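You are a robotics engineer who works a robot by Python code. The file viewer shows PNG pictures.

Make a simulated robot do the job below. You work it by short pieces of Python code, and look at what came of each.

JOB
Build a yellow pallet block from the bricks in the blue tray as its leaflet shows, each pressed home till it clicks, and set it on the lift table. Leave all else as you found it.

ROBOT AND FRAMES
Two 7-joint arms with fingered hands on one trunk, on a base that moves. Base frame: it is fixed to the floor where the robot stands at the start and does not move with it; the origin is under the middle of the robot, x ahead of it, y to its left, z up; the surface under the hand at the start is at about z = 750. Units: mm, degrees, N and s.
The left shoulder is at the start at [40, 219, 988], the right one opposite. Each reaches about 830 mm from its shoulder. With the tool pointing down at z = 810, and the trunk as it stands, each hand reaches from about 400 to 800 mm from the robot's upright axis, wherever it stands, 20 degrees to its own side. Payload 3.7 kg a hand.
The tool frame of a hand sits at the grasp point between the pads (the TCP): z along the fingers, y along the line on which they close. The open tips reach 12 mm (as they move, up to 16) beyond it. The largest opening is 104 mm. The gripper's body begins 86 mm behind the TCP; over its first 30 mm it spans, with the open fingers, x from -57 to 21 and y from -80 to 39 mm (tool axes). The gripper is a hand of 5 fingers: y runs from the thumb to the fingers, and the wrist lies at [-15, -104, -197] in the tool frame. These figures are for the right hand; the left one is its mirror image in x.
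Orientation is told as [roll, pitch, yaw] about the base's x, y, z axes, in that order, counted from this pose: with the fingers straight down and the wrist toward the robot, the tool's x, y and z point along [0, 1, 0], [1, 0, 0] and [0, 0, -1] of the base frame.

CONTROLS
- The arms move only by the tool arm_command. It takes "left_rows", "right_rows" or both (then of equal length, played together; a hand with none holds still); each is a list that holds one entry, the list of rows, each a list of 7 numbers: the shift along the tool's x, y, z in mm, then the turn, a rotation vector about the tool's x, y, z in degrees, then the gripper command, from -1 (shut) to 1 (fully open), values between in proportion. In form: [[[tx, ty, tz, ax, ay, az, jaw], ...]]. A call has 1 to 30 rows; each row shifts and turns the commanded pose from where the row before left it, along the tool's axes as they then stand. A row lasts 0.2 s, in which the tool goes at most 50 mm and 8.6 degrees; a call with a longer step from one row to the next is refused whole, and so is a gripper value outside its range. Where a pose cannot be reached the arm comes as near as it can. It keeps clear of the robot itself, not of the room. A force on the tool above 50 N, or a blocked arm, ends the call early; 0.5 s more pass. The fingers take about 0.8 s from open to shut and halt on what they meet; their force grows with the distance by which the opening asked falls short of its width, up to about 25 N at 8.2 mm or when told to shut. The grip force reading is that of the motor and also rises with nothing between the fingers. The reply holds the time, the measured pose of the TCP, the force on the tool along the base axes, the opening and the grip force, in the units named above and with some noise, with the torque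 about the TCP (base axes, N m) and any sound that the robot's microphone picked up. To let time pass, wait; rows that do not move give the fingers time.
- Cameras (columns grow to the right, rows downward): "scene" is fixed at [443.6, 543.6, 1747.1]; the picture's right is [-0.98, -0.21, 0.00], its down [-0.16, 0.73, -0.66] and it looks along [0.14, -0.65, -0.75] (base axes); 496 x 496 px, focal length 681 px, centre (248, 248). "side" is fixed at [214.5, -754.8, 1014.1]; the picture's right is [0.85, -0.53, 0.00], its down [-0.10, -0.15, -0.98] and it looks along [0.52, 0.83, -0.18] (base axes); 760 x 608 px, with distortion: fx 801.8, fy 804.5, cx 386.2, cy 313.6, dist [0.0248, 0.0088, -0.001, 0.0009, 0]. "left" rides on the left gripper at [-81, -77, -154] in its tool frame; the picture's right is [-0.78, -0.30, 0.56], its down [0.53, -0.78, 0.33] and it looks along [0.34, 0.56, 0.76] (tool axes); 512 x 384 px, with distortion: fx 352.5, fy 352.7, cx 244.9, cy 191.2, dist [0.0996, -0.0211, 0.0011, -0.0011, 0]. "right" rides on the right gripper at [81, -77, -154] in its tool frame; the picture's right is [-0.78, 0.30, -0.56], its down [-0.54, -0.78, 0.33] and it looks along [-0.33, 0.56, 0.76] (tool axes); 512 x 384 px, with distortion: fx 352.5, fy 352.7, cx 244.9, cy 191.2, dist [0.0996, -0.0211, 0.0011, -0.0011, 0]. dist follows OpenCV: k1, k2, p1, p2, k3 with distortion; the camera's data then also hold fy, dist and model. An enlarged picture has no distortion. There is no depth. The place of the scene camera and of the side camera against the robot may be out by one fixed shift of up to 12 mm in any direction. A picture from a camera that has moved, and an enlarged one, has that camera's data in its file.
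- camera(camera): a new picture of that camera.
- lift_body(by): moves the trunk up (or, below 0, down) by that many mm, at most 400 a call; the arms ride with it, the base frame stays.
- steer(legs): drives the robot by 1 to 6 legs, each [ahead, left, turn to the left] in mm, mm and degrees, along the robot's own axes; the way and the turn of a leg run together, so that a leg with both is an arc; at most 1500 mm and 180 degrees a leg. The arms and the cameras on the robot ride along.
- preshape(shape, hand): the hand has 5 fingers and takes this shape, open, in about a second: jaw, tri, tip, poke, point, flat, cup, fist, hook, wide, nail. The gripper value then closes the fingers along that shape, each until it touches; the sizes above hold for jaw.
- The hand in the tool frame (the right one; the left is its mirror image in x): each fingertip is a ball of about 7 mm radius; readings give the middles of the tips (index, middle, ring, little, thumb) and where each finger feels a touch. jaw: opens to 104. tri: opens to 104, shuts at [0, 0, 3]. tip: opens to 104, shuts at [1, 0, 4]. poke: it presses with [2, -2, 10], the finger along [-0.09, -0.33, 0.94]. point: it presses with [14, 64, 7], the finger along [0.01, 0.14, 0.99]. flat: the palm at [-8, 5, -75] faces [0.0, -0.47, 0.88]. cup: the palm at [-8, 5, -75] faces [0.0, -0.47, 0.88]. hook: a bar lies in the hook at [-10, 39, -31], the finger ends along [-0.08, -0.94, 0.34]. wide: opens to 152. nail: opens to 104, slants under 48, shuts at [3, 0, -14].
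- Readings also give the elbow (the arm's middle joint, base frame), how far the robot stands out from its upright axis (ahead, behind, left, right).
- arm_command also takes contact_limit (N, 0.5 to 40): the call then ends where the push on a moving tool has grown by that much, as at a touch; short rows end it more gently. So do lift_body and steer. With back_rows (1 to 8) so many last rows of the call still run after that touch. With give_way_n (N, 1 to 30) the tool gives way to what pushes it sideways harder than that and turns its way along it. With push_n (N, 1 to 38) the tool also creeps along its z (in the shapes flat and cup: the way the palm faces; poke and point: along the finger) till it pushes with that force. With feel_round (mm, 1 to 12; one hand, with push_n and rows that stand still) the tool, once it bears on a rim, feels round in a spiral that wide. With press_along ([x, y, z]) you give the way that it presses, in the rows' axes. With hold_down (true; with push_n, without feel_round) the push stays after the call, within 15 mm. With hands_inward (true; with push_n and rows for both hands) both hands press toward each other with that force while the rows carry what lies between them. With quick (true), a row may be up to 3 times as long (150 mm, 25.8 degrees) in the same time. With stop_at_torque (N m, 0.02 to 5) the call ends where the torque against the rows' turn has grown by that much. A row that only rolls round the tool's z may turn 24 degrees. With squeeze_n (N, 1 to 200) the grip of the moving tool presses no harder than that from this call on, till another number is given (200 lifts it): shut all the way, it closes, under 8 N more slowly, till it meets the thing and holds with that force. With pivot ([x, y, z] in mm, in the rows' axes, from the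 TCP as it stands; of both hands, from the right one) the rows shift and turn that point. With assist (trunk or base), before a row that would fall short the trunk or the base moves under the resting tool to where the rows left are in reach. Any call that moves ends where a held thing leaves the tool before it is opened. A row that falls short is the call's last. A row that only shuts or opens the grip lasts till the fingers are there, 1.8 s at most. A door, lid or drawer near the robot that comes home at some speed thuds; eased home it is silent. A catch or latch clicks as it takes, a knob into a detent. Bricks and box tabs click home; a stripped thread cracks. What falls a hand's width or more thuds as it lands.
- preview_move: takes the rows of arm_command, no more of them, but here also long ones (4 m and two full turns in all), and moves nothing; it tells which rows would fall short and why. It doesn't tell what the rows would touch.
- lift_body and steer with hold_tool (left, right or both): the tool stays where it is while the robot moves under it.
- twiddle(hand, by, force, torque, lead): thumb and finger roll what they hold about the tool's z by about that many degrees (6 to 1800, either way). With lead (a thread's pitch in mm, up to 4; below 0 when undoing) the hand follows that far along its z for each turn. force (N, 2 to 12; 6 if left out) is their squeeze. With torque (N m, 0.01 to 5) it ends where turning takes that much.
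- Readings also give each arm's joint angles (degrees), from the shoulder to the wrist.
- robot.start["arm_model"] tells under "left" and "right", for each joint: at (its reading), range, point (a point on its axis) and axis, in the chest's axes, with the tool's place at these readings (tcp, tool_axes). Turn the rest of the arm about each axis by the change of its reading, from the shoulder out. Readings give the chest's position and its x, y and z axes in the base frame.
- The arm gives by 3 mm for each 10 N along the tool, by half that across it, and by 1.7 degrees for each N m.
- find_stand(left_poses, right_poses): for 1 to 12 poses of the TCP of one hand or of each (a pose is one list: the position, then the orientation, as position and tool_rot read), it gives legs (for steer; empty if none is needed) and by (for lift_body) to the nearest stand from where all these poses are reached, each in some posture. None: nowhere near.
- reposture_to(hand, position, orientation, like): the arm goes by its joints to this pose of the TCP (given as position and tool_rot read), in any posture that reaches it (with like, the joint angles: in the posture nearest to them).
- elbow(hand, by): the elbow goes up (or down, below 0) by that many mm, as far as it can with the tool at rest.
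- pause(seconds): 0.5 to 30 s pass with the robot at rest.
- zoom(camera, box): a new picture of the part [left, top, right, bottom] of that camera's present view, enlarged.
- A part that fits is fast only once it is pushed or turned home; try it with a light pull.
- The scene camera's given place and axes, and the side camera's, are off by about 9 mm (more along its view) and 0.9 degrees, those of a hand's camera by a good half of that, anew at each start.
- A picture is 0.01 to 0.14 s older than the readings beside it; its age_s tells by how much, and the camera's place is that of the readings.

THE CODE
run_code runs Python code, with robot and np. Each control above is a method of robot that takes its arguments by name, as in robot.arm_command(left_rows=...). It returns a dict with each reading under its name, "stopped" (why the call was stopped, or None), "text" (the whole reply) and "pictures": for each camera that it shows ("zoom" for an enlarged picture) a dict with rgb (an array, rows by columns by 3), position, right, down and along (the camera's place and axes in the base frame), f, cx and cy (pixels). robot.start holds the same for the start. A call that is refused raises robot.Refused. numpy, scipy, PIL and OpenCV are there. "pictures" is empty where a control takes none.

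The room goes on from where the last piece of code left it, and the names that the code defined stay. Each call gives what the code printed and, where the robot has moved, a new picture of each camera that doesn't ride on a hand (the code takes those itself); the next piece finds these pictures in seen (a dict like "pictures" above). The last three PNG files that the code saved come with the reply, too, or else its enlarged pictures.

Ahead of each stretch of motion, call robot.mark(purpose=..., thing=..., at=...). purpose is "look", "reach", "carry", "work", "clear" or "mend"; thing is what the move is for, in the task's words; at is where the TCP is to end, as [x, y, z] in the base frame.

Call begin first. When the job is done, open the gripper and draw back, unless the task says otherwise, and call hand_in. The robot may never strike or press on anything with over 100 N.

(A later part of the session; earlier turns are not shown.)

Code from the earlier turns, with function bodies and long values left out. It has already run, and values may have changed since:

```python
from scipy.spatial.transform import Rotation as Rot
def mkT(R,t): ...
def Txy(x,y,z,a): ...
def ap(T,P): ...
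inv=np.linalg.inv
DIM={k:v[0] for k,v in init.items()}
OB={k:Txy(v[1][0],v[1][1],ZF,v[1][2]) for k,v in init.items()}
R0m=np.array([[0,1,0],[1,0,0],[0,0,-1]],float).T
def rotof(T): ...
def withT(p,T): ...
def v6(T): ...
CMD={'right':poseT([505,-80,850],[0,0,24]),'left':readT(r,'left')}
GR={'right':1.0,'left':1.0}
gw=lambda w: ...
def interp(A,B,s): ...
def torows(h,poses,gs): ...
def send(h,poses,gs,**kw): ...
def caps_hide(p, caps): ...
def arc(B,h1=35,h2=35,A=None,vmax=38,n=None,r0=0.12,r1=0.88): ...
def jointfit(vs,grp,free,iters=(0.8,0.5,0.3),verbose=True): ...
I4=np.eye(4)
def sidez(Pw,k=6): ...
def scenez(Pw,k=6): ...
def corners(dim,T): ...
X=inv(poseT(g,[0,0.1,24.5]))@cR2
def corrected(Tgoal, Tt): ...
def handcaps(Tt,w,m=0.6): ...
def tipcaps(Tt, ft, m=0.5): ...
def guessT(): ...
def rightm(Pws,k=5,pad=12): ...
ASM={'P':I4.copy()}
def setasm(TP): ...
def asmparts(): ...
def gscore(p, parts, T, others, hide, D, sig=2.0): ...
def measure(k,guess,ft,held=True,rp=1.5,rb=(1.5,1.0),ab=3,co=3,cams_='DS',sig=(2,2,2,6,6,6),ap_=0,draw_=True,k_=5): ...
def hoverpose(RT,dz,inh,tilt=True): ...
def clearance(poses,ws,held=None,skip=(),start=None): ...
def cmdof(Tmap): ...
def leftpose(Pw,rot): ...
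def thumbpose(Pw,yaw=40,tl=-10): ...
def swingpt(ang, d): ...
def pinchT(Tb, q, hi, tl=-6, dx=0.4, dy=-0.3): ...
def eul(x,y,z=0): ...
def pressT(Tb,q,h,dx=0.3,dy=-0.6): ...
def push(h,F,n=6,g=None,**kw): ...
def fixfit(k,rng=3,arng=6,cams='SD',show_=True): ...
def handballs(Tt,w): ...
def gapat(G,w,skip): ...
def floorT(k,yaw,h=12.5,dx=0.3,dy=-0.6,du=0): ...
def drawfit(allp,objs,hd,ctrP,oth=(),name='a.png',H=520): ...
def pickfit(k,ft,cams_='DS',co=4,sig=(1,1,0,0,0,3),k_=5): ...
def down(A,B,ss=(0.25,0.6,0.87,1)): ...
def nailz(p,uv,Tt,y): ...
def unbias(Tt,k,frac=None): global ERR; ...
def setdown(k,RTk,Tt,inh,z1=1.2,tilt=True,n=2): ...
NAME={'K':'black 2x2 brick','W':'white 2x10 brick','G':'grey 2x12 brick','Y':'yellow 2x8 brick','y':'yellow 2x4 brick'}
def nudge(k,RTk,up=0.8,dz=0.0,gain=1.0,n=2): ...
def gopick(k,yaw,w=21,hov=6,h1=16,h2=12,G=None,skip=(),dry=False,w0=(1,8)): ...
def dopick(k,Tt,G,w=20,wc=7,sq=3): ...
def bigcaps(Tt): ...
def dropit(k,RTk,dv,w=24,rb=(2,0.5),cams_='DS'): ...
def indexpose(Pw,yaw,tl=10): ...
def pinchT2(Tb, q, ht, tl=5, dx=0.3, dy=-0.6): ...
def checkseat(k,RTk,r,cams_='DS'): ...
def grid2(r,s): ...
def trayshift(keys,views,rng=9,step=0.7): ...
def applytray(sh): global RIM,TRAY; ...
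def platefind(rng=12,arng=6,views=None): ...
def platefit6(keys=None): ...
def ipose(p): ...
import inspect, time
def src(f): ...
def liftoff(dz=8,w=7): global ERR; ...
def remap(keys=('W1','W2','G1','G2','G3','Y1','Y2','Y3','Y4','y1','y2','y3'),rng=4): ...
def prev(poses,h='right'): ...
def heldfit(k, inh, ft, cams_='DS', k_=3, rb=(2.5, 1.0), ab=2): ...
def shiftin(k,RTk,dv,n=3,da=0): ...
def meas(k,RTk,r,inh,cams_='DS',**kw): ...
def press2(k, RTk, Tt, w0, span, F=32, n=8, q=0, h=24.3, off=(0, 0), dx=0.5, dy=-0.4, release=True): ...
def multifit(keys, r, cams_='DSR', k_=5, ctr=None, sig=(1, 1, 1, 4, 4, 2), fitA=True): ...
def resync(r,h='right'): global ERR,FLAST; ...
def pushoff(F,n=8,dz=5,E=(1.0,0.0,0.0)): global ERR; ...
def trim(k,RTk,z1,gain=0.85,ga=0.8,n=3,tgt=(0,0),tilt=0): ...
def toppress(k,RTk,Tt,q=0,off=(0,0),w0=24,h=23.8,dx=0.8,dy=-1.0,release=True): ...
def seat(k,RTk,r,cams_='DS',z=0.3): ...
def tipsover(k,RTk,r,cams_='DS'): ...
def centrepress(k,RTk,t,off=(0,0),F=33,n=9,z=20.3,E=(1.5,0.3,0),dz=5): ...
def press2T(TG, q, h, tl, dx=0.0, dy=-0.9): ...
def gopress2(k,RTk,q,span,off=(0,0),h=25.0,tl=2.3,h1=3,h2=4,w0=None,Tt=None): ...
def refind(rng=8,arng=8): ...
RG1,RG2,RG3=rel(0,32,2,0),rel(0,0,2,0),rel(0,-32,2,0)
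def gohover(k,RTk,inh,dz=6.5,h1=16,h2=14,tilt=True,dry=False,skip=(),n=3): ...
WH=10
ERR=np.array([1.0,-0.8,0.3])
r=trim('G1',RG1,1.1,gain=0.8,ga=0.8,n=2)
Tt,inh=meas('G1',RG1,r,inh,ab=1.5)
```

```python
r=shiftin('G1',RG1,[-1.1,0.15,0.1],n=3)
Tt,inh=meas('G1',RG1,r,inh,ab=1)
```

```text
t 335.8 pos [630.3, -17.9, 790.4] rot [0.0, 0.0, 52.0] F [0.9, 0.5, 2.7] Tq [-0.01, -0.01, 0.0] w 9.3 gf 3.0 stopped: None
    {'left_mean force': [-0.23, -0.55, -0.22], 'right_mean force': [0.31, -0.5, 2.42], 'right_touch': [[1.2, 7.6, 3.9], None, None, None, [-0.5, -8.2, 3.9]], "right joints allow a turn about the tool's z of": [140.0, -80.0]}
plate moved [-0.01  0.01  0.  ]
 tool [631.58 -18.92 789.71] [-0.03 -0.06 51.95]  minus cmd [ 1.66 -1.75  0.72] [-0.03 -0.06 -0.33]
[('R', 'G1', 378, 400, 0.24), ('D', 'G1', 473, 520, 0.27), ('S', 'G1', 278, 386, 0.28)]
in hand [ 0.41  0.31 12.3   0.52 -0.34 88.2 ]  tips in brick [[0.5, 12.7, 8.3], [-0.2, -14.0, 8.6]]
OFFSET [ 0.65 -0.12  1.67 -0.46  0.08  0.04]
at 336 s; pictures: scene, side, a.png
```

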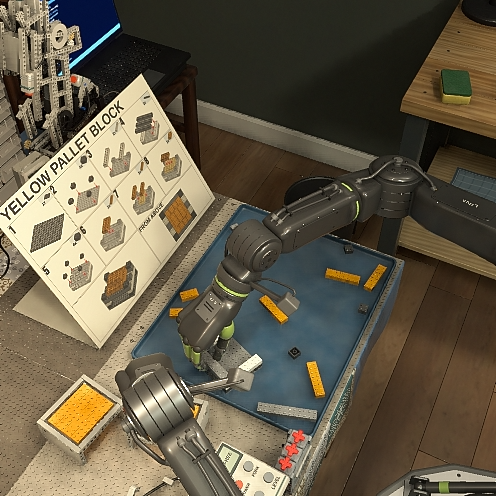

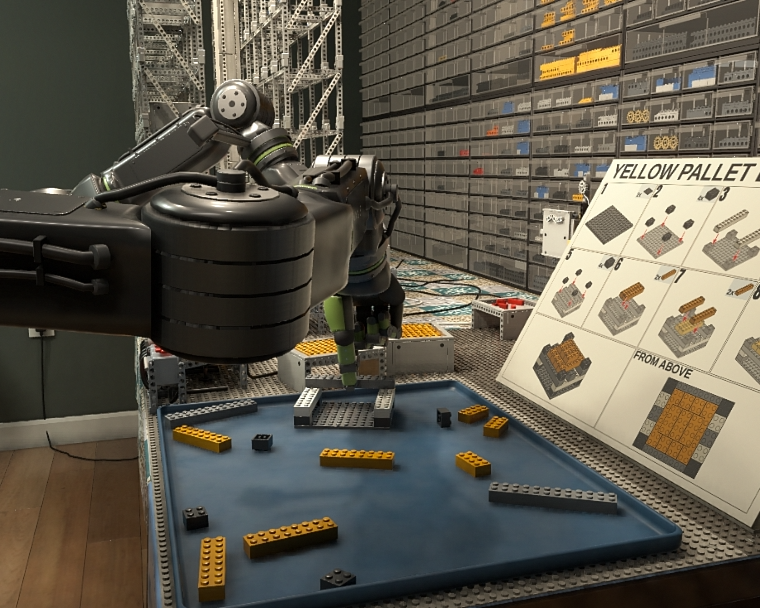

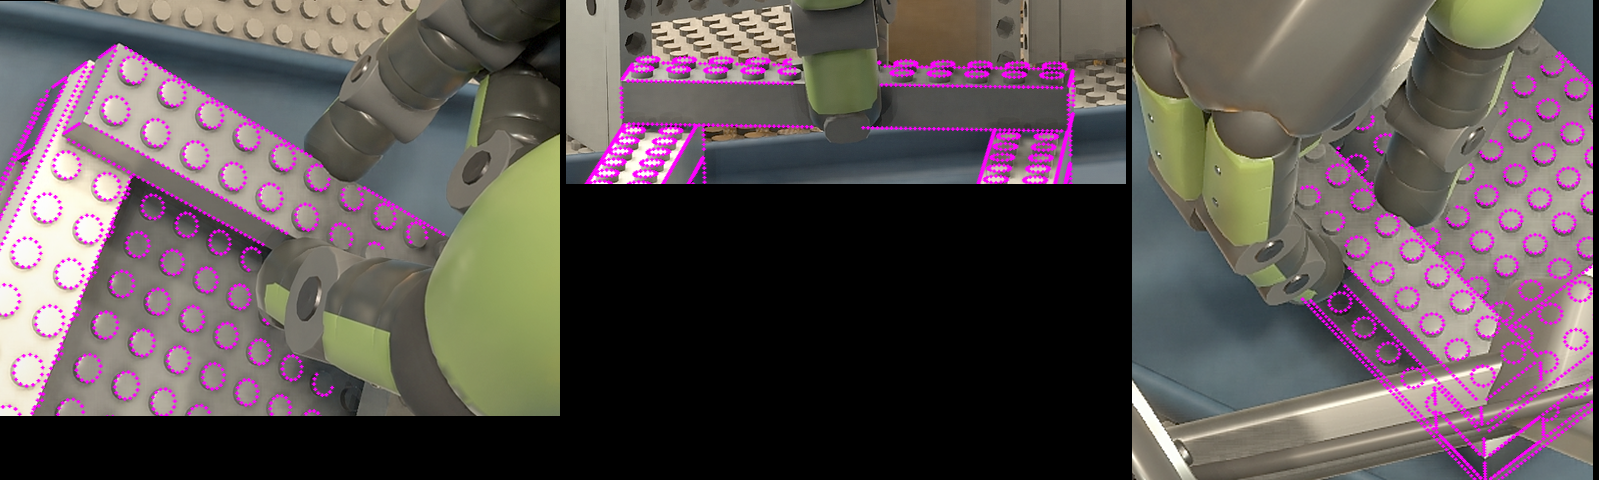

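```python
r=shiftin('G1',RG1,[-0.2,0,1.0],n=3)
Tt,inh=meas('G1',RG1,r,inh,ab=1)
```

```text
t 336.6 pos [629.2, -16.5, 790.7] rot [0.0, 0.1, 52.0] F [-0.3, 0.7, -0.4] Tq [0.0, 0.0, 0.0] w 9.2 gf 2.9 stopped: None
    {'left_mean force': [-0.13, -0.08, -0.31], 'right_mean force': [0.31, -0.04, -0.23], 'right_touch': [[1.4, 8.3, 3.6], None, None, None, [-0.6, -8.4, 3.8]], "right joints allow a turn about the tool's z of": [140.0, -70.0]}
plate moved [-1.83  0.2   0.55]
 tool [629.57 -16.97 790.17] [-0.01  0.   51.98]  minus cmd [-0.19  0.09  0.18] [-0.01  0.   -0.31]
[('R', 'G1', 375, 400, 0.25), ('D', 'G1', 471, 520, 0.27), ('S', 'G1', 254, 387, 0.25)]
in hand [ 0.45  0.34 12.98  0.81 -0.79 87.69]  tips in brick [[0.7, 12.6, 9.1], [-0.3, -14.1, 9.1]]
OFFSET [-0.03  0.09  1.44 -1.01  0.01  0.02]
at 337 s; pictures: scene, side, a.png
```

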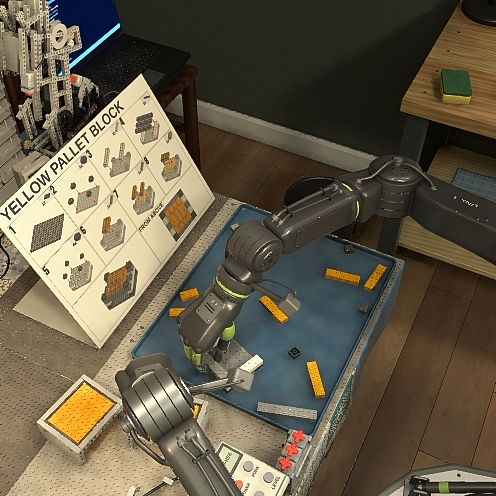

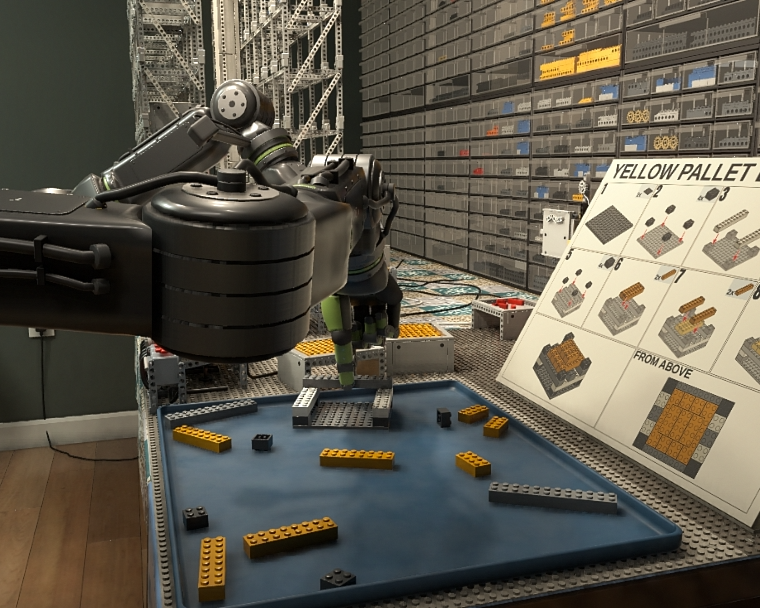

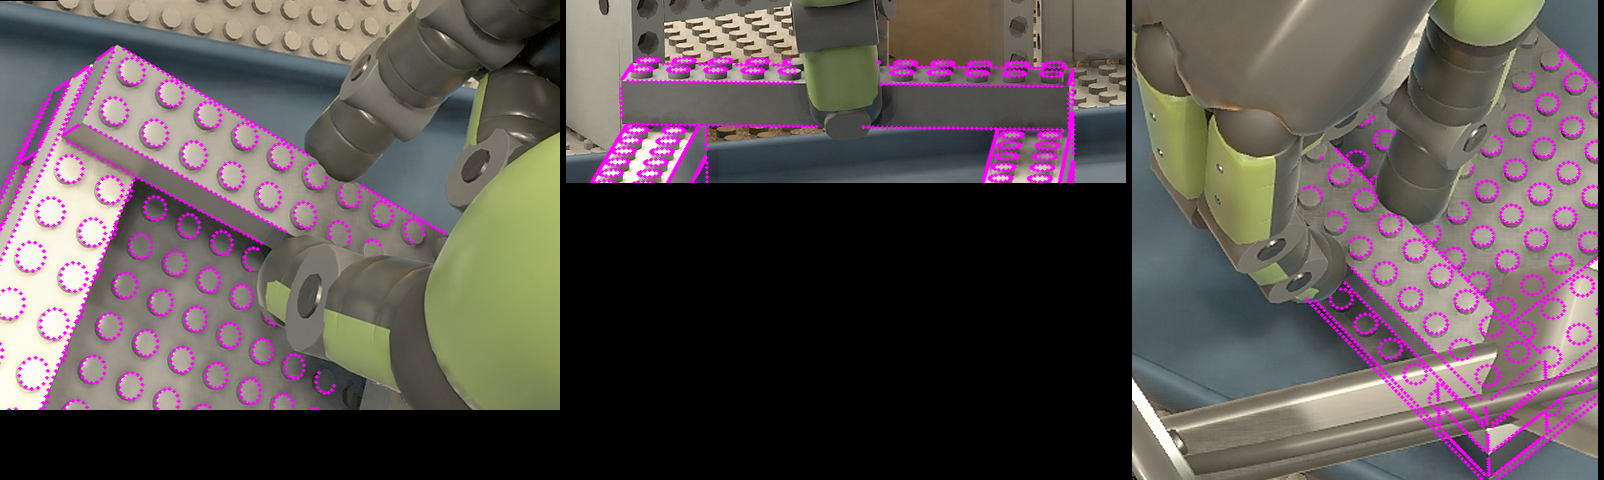

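```python
def idxT(TG,q,hc,w=44,tl=0):
    yi=w/2+7.2
    return TG@Txy(0,0,hc,q)@mkT(R0m,[0,0,0])@mkT(Rot.from_rotvec([np.radians(tl),0,0]).as_matrix(),[0,0,0])@mkT(np.eye(3),[0,-yi,-3.9])
def goidx(k,RTk,Tt,q=90,w0=20,w=44,hc=22.0,off=(0,0),tl=0,release=True):
    TG=OB['P']@RTk@Txy(off[0],off[1],0,0);A=CMD['right'];B=corrected(idxT(TG,q,hc,w,tl),Tt)
    if release:
        robot.mark(purpose='clear',thing=NAME[k[0]],at=A[:3,3].tolist());send('right',[A],gw(w0))
    robot.mark(purpose='work',thing=NAME[k[0]],at=B[:3,3].tolist())
    ps=[];ws=[]
    for s,z,wi in((0,.3,0),(0.0,.75,0),(0.12,1.12,0),(0.5,1.2,.5),(0.88,1.12,.9),(1,1,1),(1,1,1)):
        T=interp(A,B,s);T[2,3]=A[2,3]+z*(B[2,3]-A[2,3]);ps.append(T);ws.append(w0+(w-w0)*wi)
    r=send('right',ps,[gw(x) for x in ws],squeeze_n=200);print(r['right_fingertips']);return r
r=goidx('G1',RG1,Tt)
Tt,t=tipsover('G1',RG1,r)
```

```text
t 337.9 pos [629.4, -16.7, 791.0] rot [0.0, 0.1, 52.0] F [0.9, 0.3, -0.4] Tq [0.01, 0.02, 0.02] w 17.8 gf 0.0 stopped: None
    {'left_mean force': [-0.18, -0.2, 0.01], 'right_mean force': [0.11, 0.01, -0.11], "right joints allow a turn about the tool's z of": [140.0, -70.0]}
t 339.5 pos [614.1, -39.4, 801.6] rot [0.1, 0.0, 54.2] F [-0.3, -0.7, -0.4] Tq [0.02, 0.01, -0.01] w 39.1 gf 0.2 stopped: None
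    {"right joints allow a turn about the tool's z of": [180.0, -90.0]}
[[0.2, 29.0, 3.5], [-9.6, -3.2, -46.9], [-24.7, -6.7, -56.5], [-36.9, -8.9, -61.2], [0.2, -30.4, 3.8]]
[('R', 'A', 2364, 2560, 0.32), ('D', 'A', 2936, 3188, 0.34), ('S', 'A', 1766, 2465, 0.29)]
plate moved [ 0.13  0.02 -0.17]
 tool [614.62 -40.37 801.79] [-0.12 -0.07 54.24]  minus cmd [ 2.08 -0.06  0.32] [-0.14 -0.08 -0.33]
tips [[1.5, 1.0, 22.6], [1.7, -58.4, 22.2]]
at 340 s; pictures: scene, side, a.png
```

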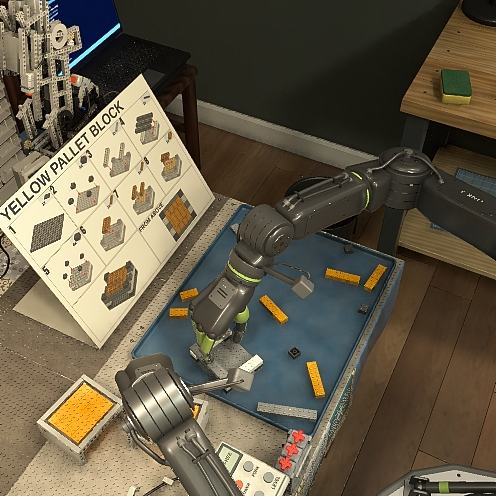

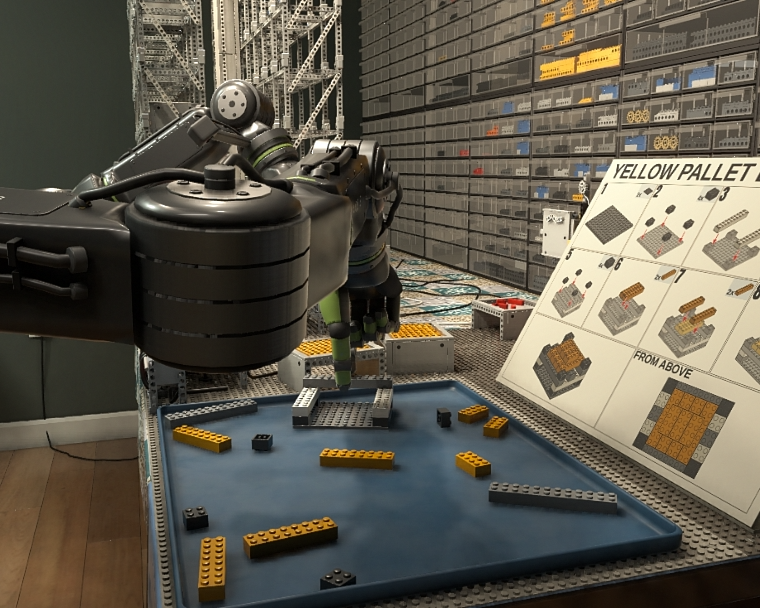

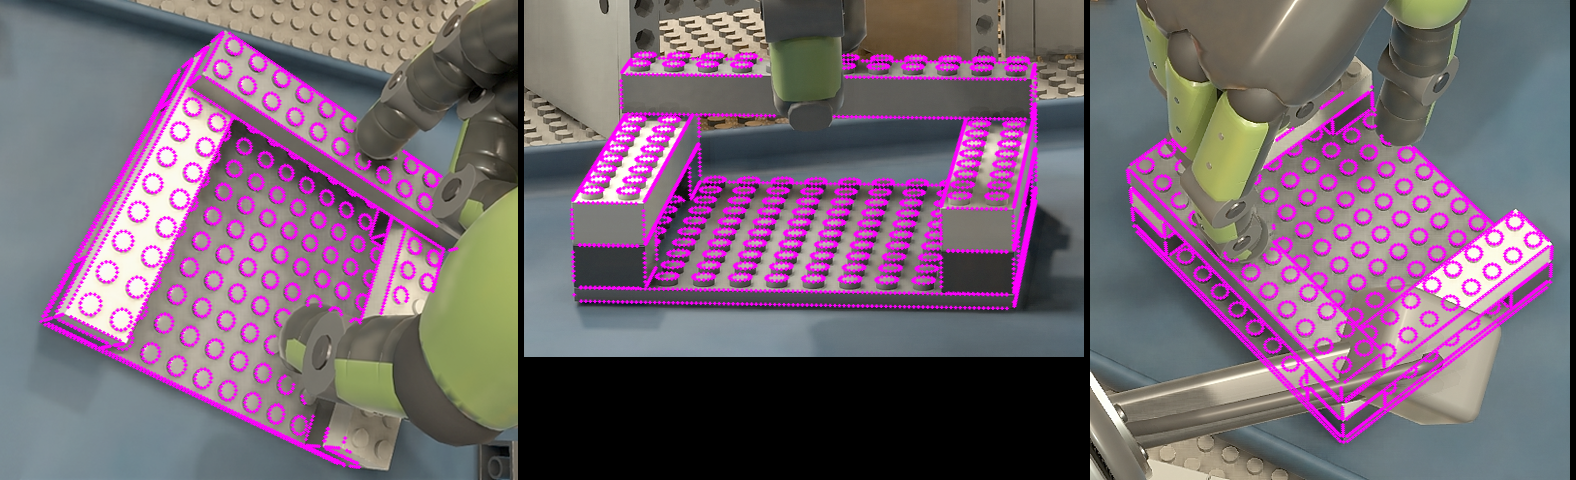

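```python
def idxpress(k,RTk,t,off=(0,0),F=34,n=6,z=20.3,E=(1.0,-0.8,0),dz=4):
    TG=OB['P']@RTk;d=TG[:3,:3]@np.array([off[0]-t[0,0],off[1]-t[0,1],min(0,z-t[0,2])]);B=Txy(*d,0)@CMD['right']
    robot.mark(purpose='work',thing=NAME[k[0]],at=B[:3,3].tolist())
    U=B.copy();U[2,3]-=0.5*d[2]
    send('right',[U,B],GR['right']);return pushoff(F,n=n,E=E,dz=dz)
def quickfind(rng=9,arng=8):
    # coarse-to-fine search of the assembly in the two fixed cameras
    c=OB['P'][:3,3];views=[sidez(c+[0,0,15],4),scenez(c+[0,0,15],4)];parts=asmparts();hd=caps_hide(views[0],handcaps(guessT(),30,3)+bigcaps(guessT()))
    D=grid2(rng,1.0);res=[]
    for da in np.arange(-arng,arng+0.01,1.34):
        T2=OB['P']@Txy(0,0,0,da);sc=sum(np.concatenate([gscore(p,parts,T2,[],hd,D[i:i+400])[0] for i in range(0,len(D),400)]) for p in views);res.append((sc.max(),da,D[sc.argmax()]))
    res.sort(key=lambda x:-x[0]);print([(round(float(a)),round(float(b),1),c[:2].tolist()) for a,b,c in res[:3]])
    setasm(Txy(*res[0][2],0)@OB['P']@Txy(0,0,0,res[0][1]))
r=idxpress('G1',RG1,t,off=(0,-0.7))
t0=time.time();ASM['G1']=RG1;quickfind();del ASM['G1'];print(time.time()-t0)
Tt=seat('G1',RG1,r)
```

```text
t 340.1 pos [610.2, -42.3, 801.1] rot [0.1, 0.0, 54.2] F [-0.1, -0.3, 0.6] Tq [0.0, 0.0, 0.02] w 39.1 gf 0.2 stopped: None
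    {"right joints allow a turn about the tool's z of": [180.0, -90.0]}
t 341.8 pos [613.4, -37.1, 796.2] rot [-0.3, -3.0, 54.2] F [-2.8, -2.9, 32.7] Tq [0.73, -0.44, 0.04] w 42.7 gf 0.0 stopped: None
    {'left_mean force': [0.13, 0.24, -0.08], 'right_mean force': [-0.69, -1.47, 20.84], 'right_touch': [[3.1, 28.4, 10.3], None, None, None, None], "right joints allow a turn about the tool's z of": [160.0, -90.0]}
[[-0.3, 26.0, 2.3], [-9.6, -3.2, -46.9], [-24.7, -6.7, -56.5], [-36.9, -8.9, -61.2], [0.2, -30.2, 2.7]]
t 343.7 pos [611.2, -41.9, 798.0] rot [-0.1, -0.1, 54.3] F [0.8, -0.4, -0.1] Tq [-0.02, 0.02, 0.0] w 44.3 gf 0.2 stopped: None
    {'right_touch': [[-4.1, 29.7, 11.0], None, None, None, None], "right joints allow a turn about the tool's z of": [180.0, -90.0]}
[(1542, -1.3, [-4.0, -6.0]), (1507, 0.0, [-4.0, -6.0]), (1069, 1.4, [-5.0, -6.0])]
11.738359451293945
plate moved [-0.21 -0.3   0.67]
 tool [611.86 -41.56 798.25] [-0.07 -0.03 54.25]  minus cmd [0.66 0.34 0.25] [-0.09 -0.05 -0.32]
[('R', 'G1', 303, 542, 0.45), ('D', 'G1', 316, 497, 0.75), ('S', 'G1', 292, 477, 0.7)]
in hand [-0.24 24.04 22.51 -0.76  0.88 90.8 ]  tips in brick [[-0.4, 5.3, 18.6], [0.3, -53.9, 20.8]]
PLATE [606.73 -49.   -36.54] SEAT [ 0.03  0.97 -0.03  1.11  0.   -0.02]
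at 344 s; pictures: scene, side, a.png
```

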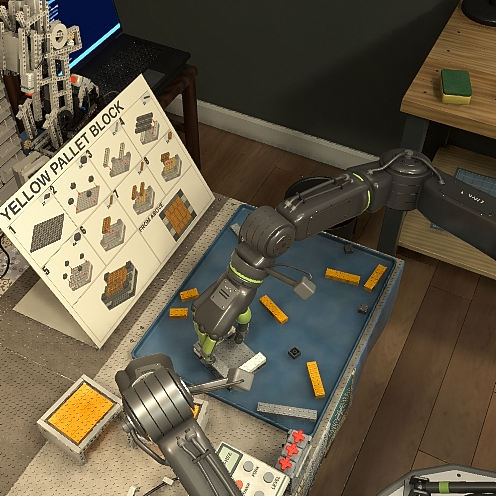

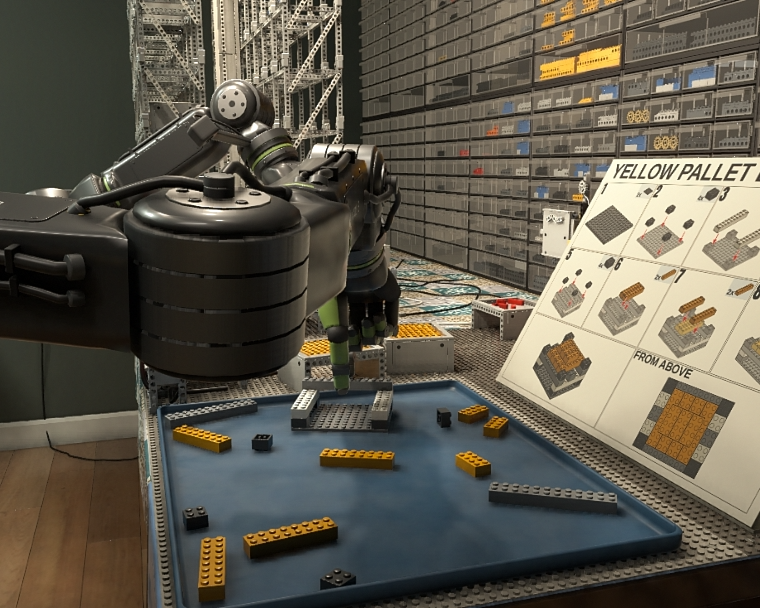

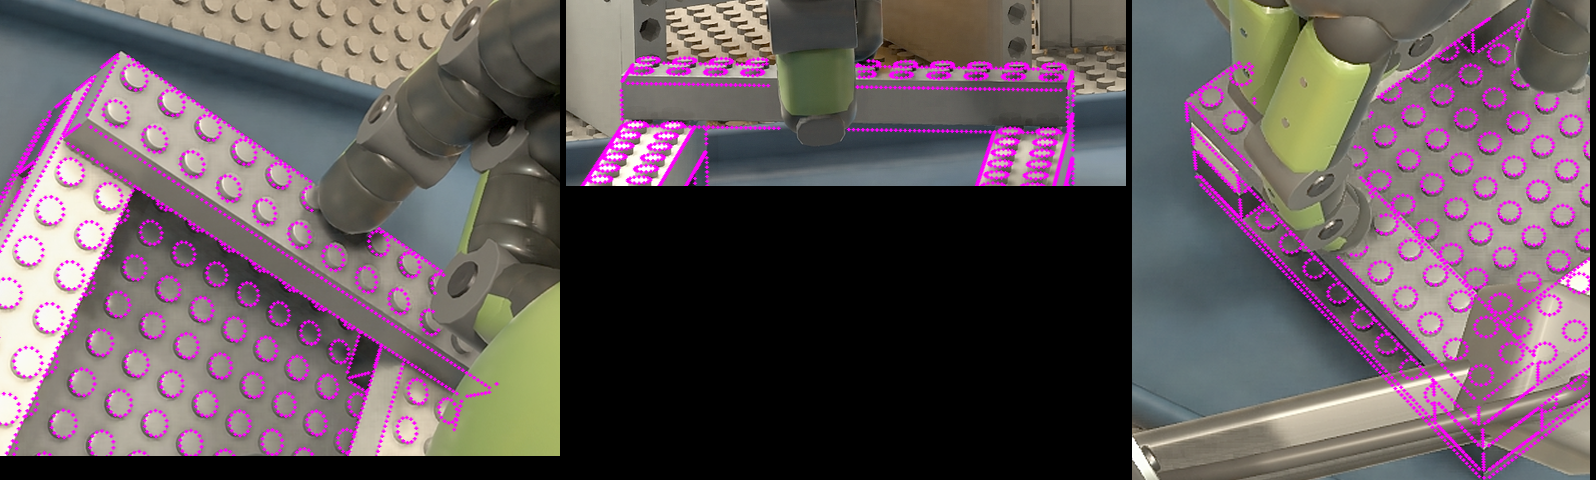

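```python
def seat(k,RTk,r,cams_='DS'):
    # tries level and cocked starts
    Tt,_=measure(None,None,r['right_fingertips'],held=False,rp=2.0,ap_=1.4,cams_=cams_,k_=2,co=4,draw_=False)
    TG=OB['P']@RTk;ft=r['right_fingertips'];P=corners(DIM[k],TG);pr=withT(rightm(P,3 if DIM[k][0]>4 else 5),Tt@X)
    fx=[f(TG[:3,3]) for t,f in (('D',sidez),('S',scenez)) if t in cams_];allp=[pr]+fx
    hd=caps_hide(pr,tipcaps(Tt,ft));hd3=caps_hide(pr,tipcaps(Tt,ft)+bigcaps(Tt));o2=[(d,OB['P']@T) for d,T in asmparts()]
    L=DIM[k][0]*4;c=[]
    for z,rx,ry in [(0,0,0),(1.45,0,0),(.7,5,0),(.7,-5,0),(.7,0,40/L),(.7,0,-40/L)]:
        T=TG@mkT(Rot.from_rotvec(np.radians([rx,ry,0])).as_matrix(),[0,0,z])
        c.append((sum(gscore(p,[(DIM[k],I4)],T,o2,hd if p is pr else hd3,np.zeros((1,3)))[0][0] for p in allp),(z,rx,round(ry,1)),T))
    c.sort(key=lambda x:-x[0]);print([(round(float(a)),b) for a,b,_ in c])
    v2=[dict(p=p,hide=hd if p is pr else hd3,sig=[0]*6,tag='RDS'[i],piv=I4,skip=['rest']) for i,p in enumerate(allp)]
    ps_,G,Dv,Ms=jointfit(v2,{k:([(DIM[k],I4)],c[0][2]),'rest':(o2,I4)},{k:(1,1,1,4,4,2)},iters=(1.0,0.6,0.4,0.3));OB[k]=G[k]
    drawfit(allp,[(DIM[k],OB[k])],hd,P,o2,H=380)
    print('PLATE',v6(OB['P'])[[0,1,5]],'SEAT',v6(inv(TG)@OB[k]));return Tt
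OB['G1']=OB['P']@RG1
Tt=seat('G1',RG1,r)
```

```text
[('R', 'A', 1797, 1939, 0.34), ('D', 'A', 2476, 2667, 0.31), ('S', 'A', 1379, 1883, 0.3)]
plate moved [0.01 0.01 0.01]
 tool [611.89 -41.62 798.19] [-0.08 -0.03 54.24]  minus cmd [0.69 0.28 0.19] [-0.1  -0.04 -0.33]
[(635, (0.7, -5, 0)), (397, (1.45, 0, 0)), (344, (0.7, 0, 0.8)), (321, (0.7, 0, -0.8)), (311, (0, 0, 0)), (263, (0.7, 5, 0))]
[('R', 'G1', 468, 534, 0.24), ('D', 'G1', 463, 512, 0.33), ('S', 'G1', 311, 471, 0.32)]
PLATE [606.74 -49.   -36.53] SEAT [ 0.   -0.04  0.76 -5.26 -0.03 -0.01]
at 344 s; pictures: a.png
```

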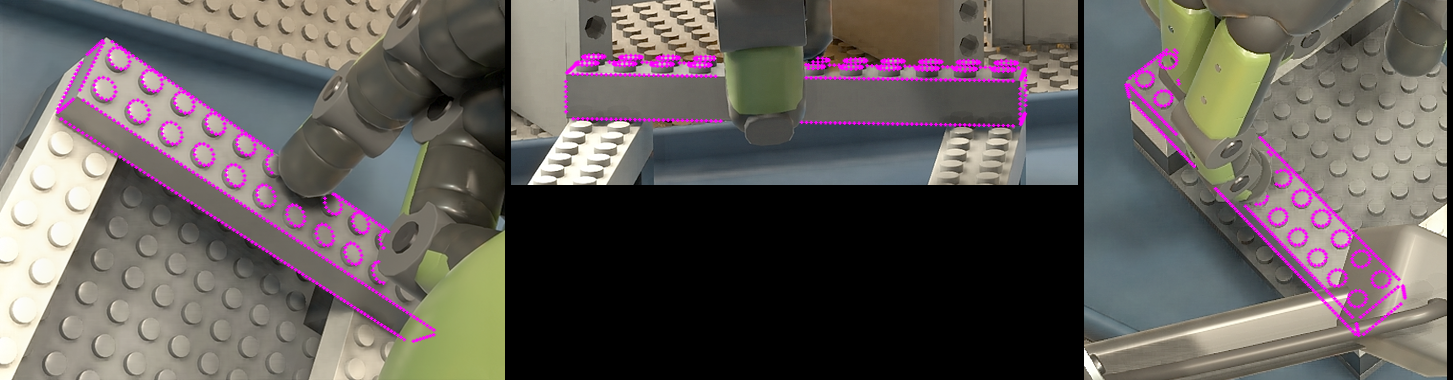

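```python
t=ap(inv(OB['P']@RG1)@Tt,np.array([[0,29.3,3.7]]));print(t)
TG=OB['P']@RG1;d=TG[:3,:3]@np.array([-t[0,0],-4.5-t[0,1],0]);A=CMD['right'];B=Txy(d[0],d[1],21.0-t[0,2],0)@A
robot.mark(purpose='mend',thing=NAME['G'],at=B[:3,3].tolist())
r=send('right',[Txy(0,0,3,0)@A,Txy(0,0,2,0)@interp(A,B,.6),B,B],GR['right'])
Tt,t=tipsover('G1',RG1,r)
```

```text
[[-0.26  6.17 18.71]]
t 344.8 pos [606.9, -49.6, 801.4] rot [-0.1, -0.1, 54.2] F [0.4, 0.9, 0.0] Tq [0.02, 0.01, 0.01] w 44.8 gf 0.0 stopped: None
    {"right joints allow a turn about the tool's z of": [190.0, -90.0]}
[('R', 'A', 2314, 2512, 0.33), ('D', 'A', 2924, 3172, 0.31), ('S', 'A', 1874, 2538, 0.29)]
plate moved [0.01 0.02 0.  ]
 tool [606.27 -50.97 801.83] [-0.09 -0.07 54.22]  minus cmd [ 1.21 -0.34  1.54] [-0.11 -0.08 -0.35]
tips [[0.7, -5.0, 22.3], [1.4, -64.2, 23.3]]
at 345 s; pictures: scene, side, a.png
```

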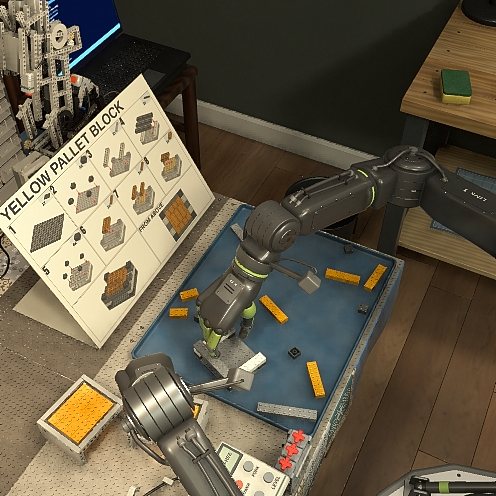

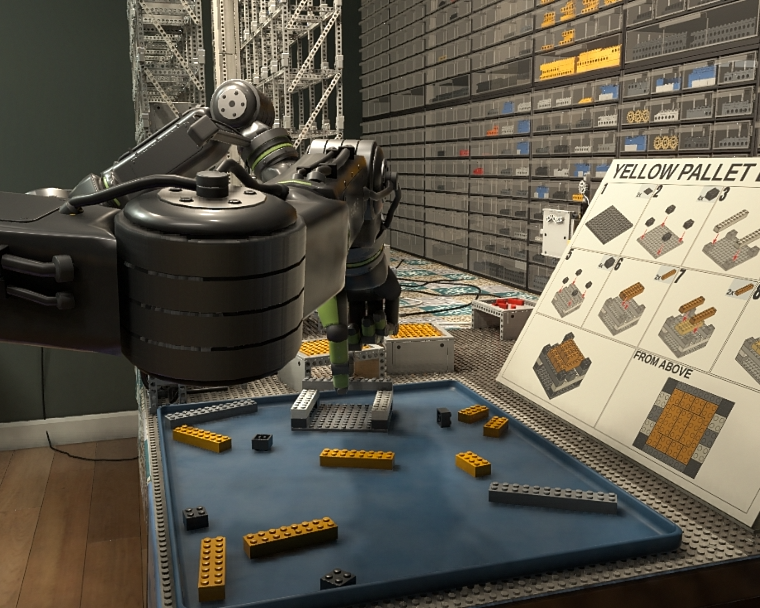

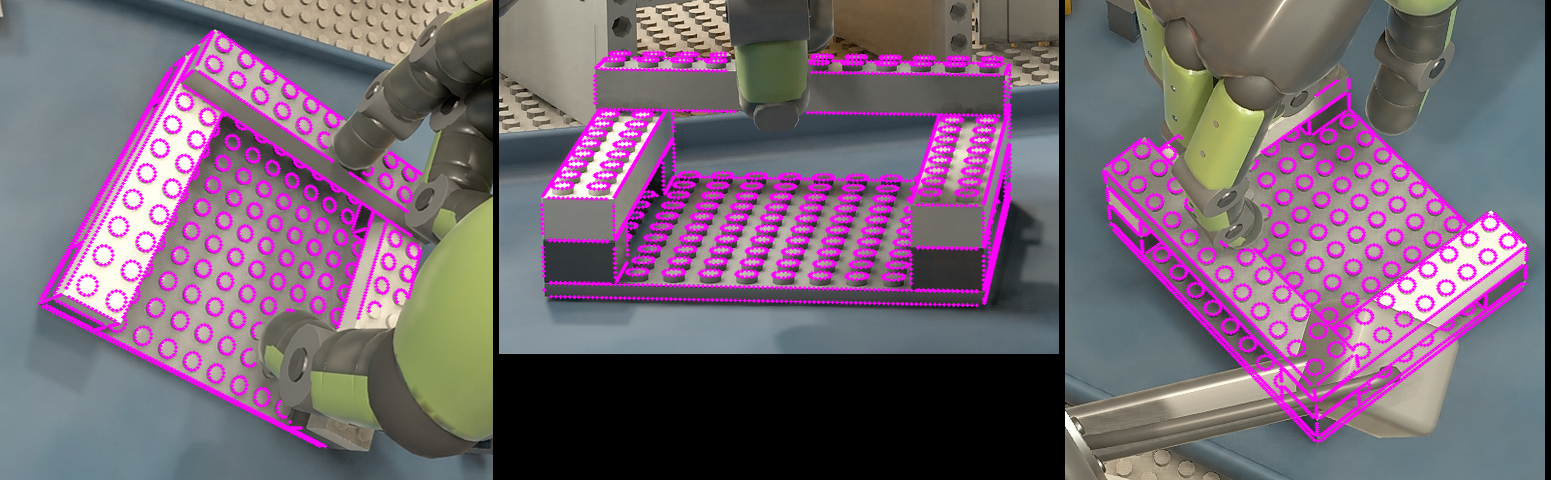

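```python
r=idxpress('G1',RG1,t,off=(0.3,-3.6),F=24,n=6,dz=8)
ASM['G1']=RG1;quickfind();del ASM['G1']
Tt=seat('G1',RG1,r)
```

```text
t 345.4 pos [606.2, -48.2, 799.8] rot [-0.1, 0.0, 54.3] F [0.6, -0.1, 0.5] Tq [-0.01, 0.04, 0.0] w 44.8 gf 0.1 stopped: None
    {"right joints allow a turn about the tool's z of": [190.0, -90.0]}
t 347.1 pos [607.8, -46.2, 796.8] rot [-0.2, -2.1, 54.3] F [-2.5, -1.9, 23.8] Tq [0.58, -0.33, 0.03] w 43.8 gf 0.1 stopped: None
    {'left_mean force': [0.0, 0.26, -0.04], 'right_mean force': [-0.82, -0.55, 16.59], 'right_touch': [[2.8, 28.7, 10.7], None, None, None, None], "right joints allow a turn about the tool's z of": [190.0, -100.0]}
[[0.7, 27.2, 2.7], [-9.6, -3.2, -46.9], [-24.7, -6.7, -56.5], [-36.9, -8.9, -61.2], [-0.6, -29.0, 2.9]]
t 348.2 pos [605.5, -47.9, 805.8] rot [0.0, 0.1, 54.3] F [0.3, -0.3, -0.1] Tq [-0.02, 0.01, -0.01] w 45.5 gf 0.1 stopped: None
    {"right joints allow a turn about the tool's z of": [190.0, -90.0]}
[(1833, 0.0, [0.0, 0.0]), (1346, 1.4, [0.0, 0.0]), (1303, -1.3, [0.0, 0.0])]
[('R', 'A', 1932, 2087, 0.35), ('D', 'A', 2479, 2667, 0.31), ('S', 'A', 1474, 1976, 0.28)]
plate moved [ 0.05 -0.   -0.05]
 tool [605.78 -48.96 805.49] [-0.07 -0.07 54.28]  minus cmd [ 0.28 -1.06 -0.31] [-0.09 -0.08 -0.3 ]
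[(707, (0.7, -5, 0)), (438, (1.45, 0, 0)), (389, (0.7, 0, 0.8)), (359, (0.7, 0, -0.8)), (344, (0, 0, 0)), (290, (0.7, 5, 0))]
[('R', 'G1', 465, 509, 0.24), ('D', 'G1', 475, 528, 0.29), ('S', 'G1', 448, 587, 0.31)]
PLATE [606.8  -49.01 -36.53] SEAT [ 0.01 -0.01  0.72 -5.05 -0.04 -0.01]
at 348 s; pictures: scene, side, a.png
```

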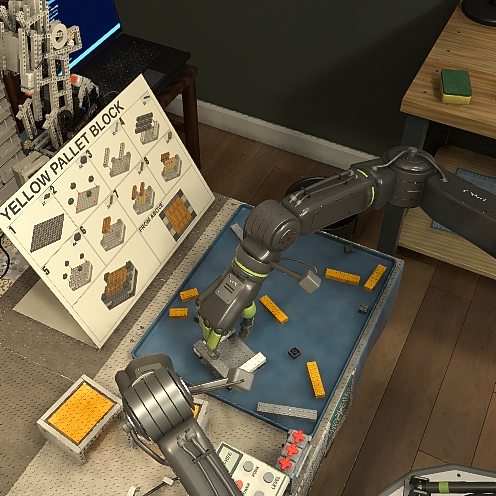

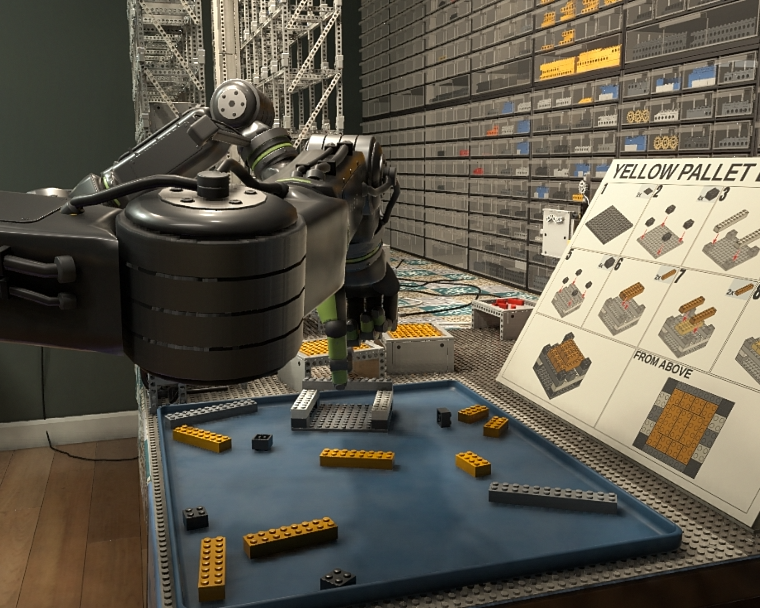

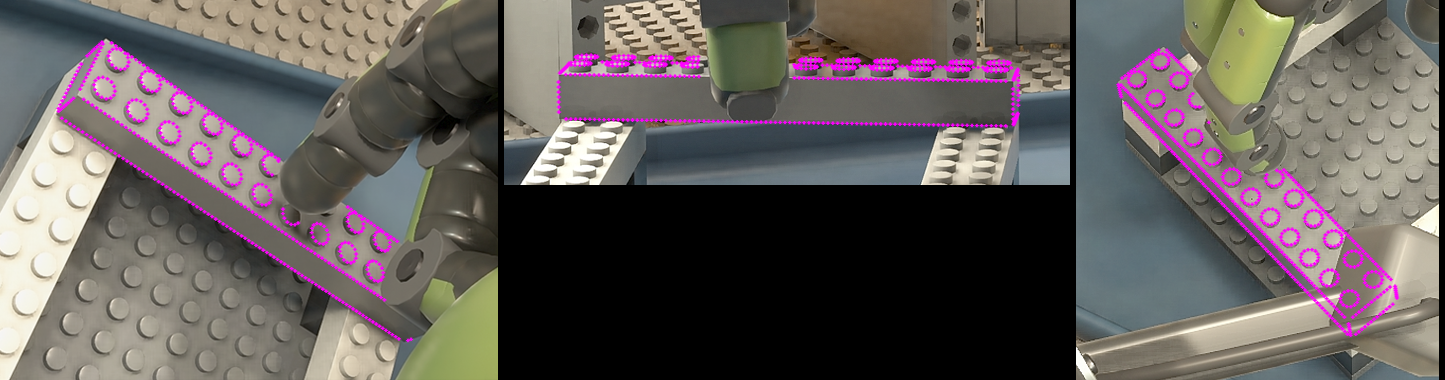

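```python
t=ap(inv(OB['P']@RG1)@Tt,np.array([[0.3,29.3,3.7]]));print(t)
TG=OB['P']@RG1;d=TG[:3,:3]@np.array([0.8-t[0,0],-4.6-t[0,1],20.6-t[0,2]]);A=CMD['right'];B=Txy(*d,0)@A
robot.mark(purpose='mend',thing=NAME['G'],at=B[:3,3].tolist())
r=send('right',down(A,B,(0.4,0.85,1)),GR['right'])
r=pushoff(36,n=7,E=(0.3,-1,0),dz=8)
ASM['G1']=RG1;quickfind();del ASM['G1']
Tt=seat('G1',RG1,r)
```

```text
[[-1.17 -3.41 26.07]]
t 349.2 pos [606.1, -50.6, 800.2] rot [0.0, 0.0, 54.3] F [0.0, 0.4, 0.9] Tq [0.03, 0.01, 0.0] w 43.8 gf 0.1 stopped: None
    {"right joints allow a turn about the tool's z of": [190.0, -90.0]}
t 351.1 pos [609.9, -46.9, 795.1] rot [-0.5, -3.3, 54.3] F [-2.5, -3.1, 36.3] Tq [0.84, -0.43, 0.05] w 43.5 gf 0.1 stopped: None
    {'left_mean force': [0.07, 0.15, -0.03], 'right_mean force': [-1.04, -0.74, 22.34], 'right_touch': [[3.3, 26.3, 11.6], None, None, None, None], "right joints allow a turn about the tool's z of": [190.0, -100.0], 'heard': 'click'}
[[-0.7, 25.2, 2.4], [-9.6, -3.2, -46.9], [-24.7, -6.7, -56.5], [-36.9, -8.9, -61.2], [-0.3, -29.2, 3.0]]
t 352.2 pos [607.9, -50.6, 804.0] rot [0.1, 0.0, 54.4] F [0.2, 0.4, 0.4] Tq [0.0, 0.01, -0.03] w 47.3 gf 0.0 stopped: None
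    {"right joints allow a turn about the tool's z of": [190.0, -90.0]}
[(1991, 0.0, [0.0, 0.0]), (1464, 1.4, [0.0, 0.0]), (1411, -1.3, [0.0, 0.0])]
[('R', 'A', 1974, 2140, 0.33), ('D', 'A', 2470, 2667, 0.31), ('S', 'A', 1486, 2024, 0.28)]
plate moved [-0.01  0.   -0.05]
 tool [608.7  -50.29 804.31] [-0.09 -0.08 54.27]  minus cmd [0.8  0.31 0.31] [-0.11 -0.09 -0.31]
[(748, (0, 0, 0)), (504, (0.7, 0, -0.8)), (460, (0.7, 5, 0)), (427, (0.7, 0, 0.8)), (319, (0.7, -5, 0)), (254, (1.45, 0, 0))]
[('R', 'G1', 528, 557, 0.2), ('D', 'G1', 469, 508, 0.28), ('S', 'G1', 419, 563, 0.26)]
PLATE [606.79 -49.   -36.54] SEAT [ 0.    0.03 -0.05  0.22 -0.03  0.02]
at 352 s; pictures: scene, side, a.png
```

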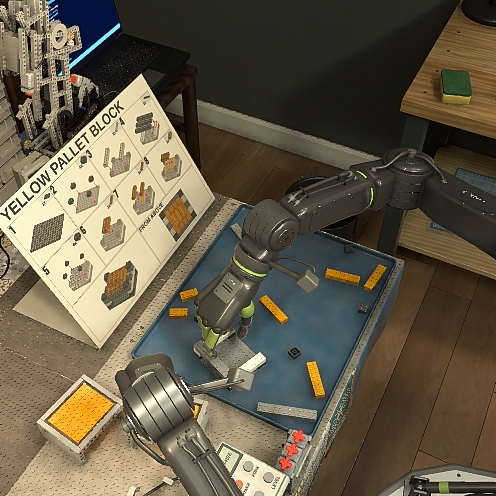

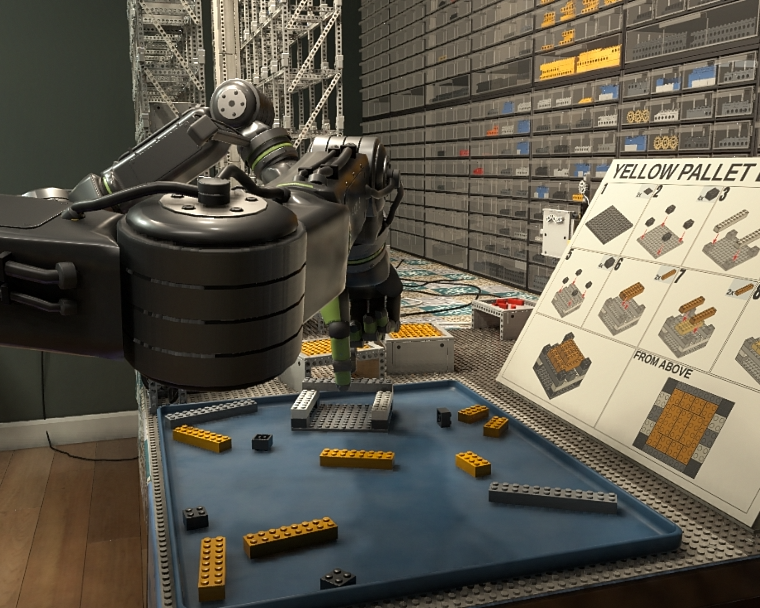

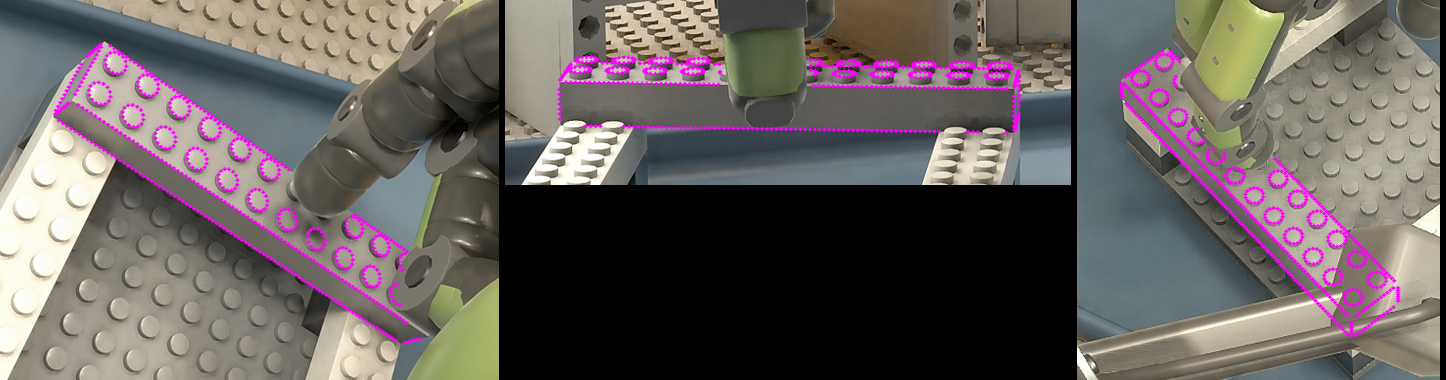

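```python
ASM['G1']=RG1;setasm(OB['P'])
def acrosspick(k,yaw,w=22,h1=22,h2=22,w0=(44,44,36,28),hov=5,dy=-0.5,dx=0.1,E=None):
    global ERR
    if E is not None: ERR=np.array(E,float)
    G=floorT(k,yaw,h=12.4,dx=dx,dy=dy)
    ps=arc(cmdof(Txy(0,0,hov,0)@G),h1=h1,h2=h2);ws=(list(w0)+[w]*len(ps))[:len(ps)]
    print(len(ps),rotof(G),clearance(ps,ws))
    pv=robot.preview_move(right_rows=[torows('right',ps,[GR['right']]*len(ps))])['text'].split('\n')[0];print(pv)
    assert pv.startswith('every')
    robot.mark(purpose='reach',thing=NAME[k[0]],at=G[:3,3].tolist())
    r=send('right',ps+[ps[-1]]*2,[gw(x) for x in ws+[w,w]]);print(r['right_fingertips'])
    Tt=pickfit(k,r['right_fingertips'],k_=3 if DIM[k][0]>4 else 5,co=5);return r,unbias(Tt,k)
r,Tt=acrosspick('G2',43,E=(0.8,-0.5,1.5))
```

```text
12 [ 0.    0.   43.49] [(7.4, 'G1'), (11.8, 'G1'), (15.9, 'G1'), (27.3, 'W1'), (26.6, 'W1'), (37.8, 'W1'), (29.2, 'y3'), (23.1, 'y3'), (15.0, 'G2'), (7.7, 'G2'), (4.8, 'G2'), (2.8, 'G2')]
every row is in reach
t 355.8 pos [638.3, -316.1, 769.5] rot [0.2, 0.0, 43.2] F [0.1, 0.5, 0.6] Tq [-0.01, -0.03, 0.01] w 20.6 gf 0.0 stopped: None
    {'left_mean force': [-0.06, 0.11, -0.12], 'right_mean force': [-0.08, 0.04, -0.04], "right joints allow a turn about the tool's z of": [180.0, -50.0]}
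[[0.4, 15.8, 3.8], [-9.6, -3.2, -46.9], [-25.0, -7.2, -55.7], [-36.9, -8.9, -61.2], [0.5, -19.6, 2.6]]
[('R', 'G2', 397, 444, 0.24), ('D', 'G2', 437, 442, 0.33), ('S', 'G2', 369, 442, 0.24)]
G2 moved [-0.12  0.14  0.    0.    0.   -0.04]
 tool [ 639.98 -317.02  769.5 ] [ 0.04  0.09 43.2 ]  minus cmd [0.98 1.61 0.21] [ 0.04  0.09 -0.3 ]
tips in brick [[-1.5, 17.7, 12.3], [-1.8, -17.7, 13.5]] TCP over floor 16.11
at 356 s; pictures: scene, side, a.png
```

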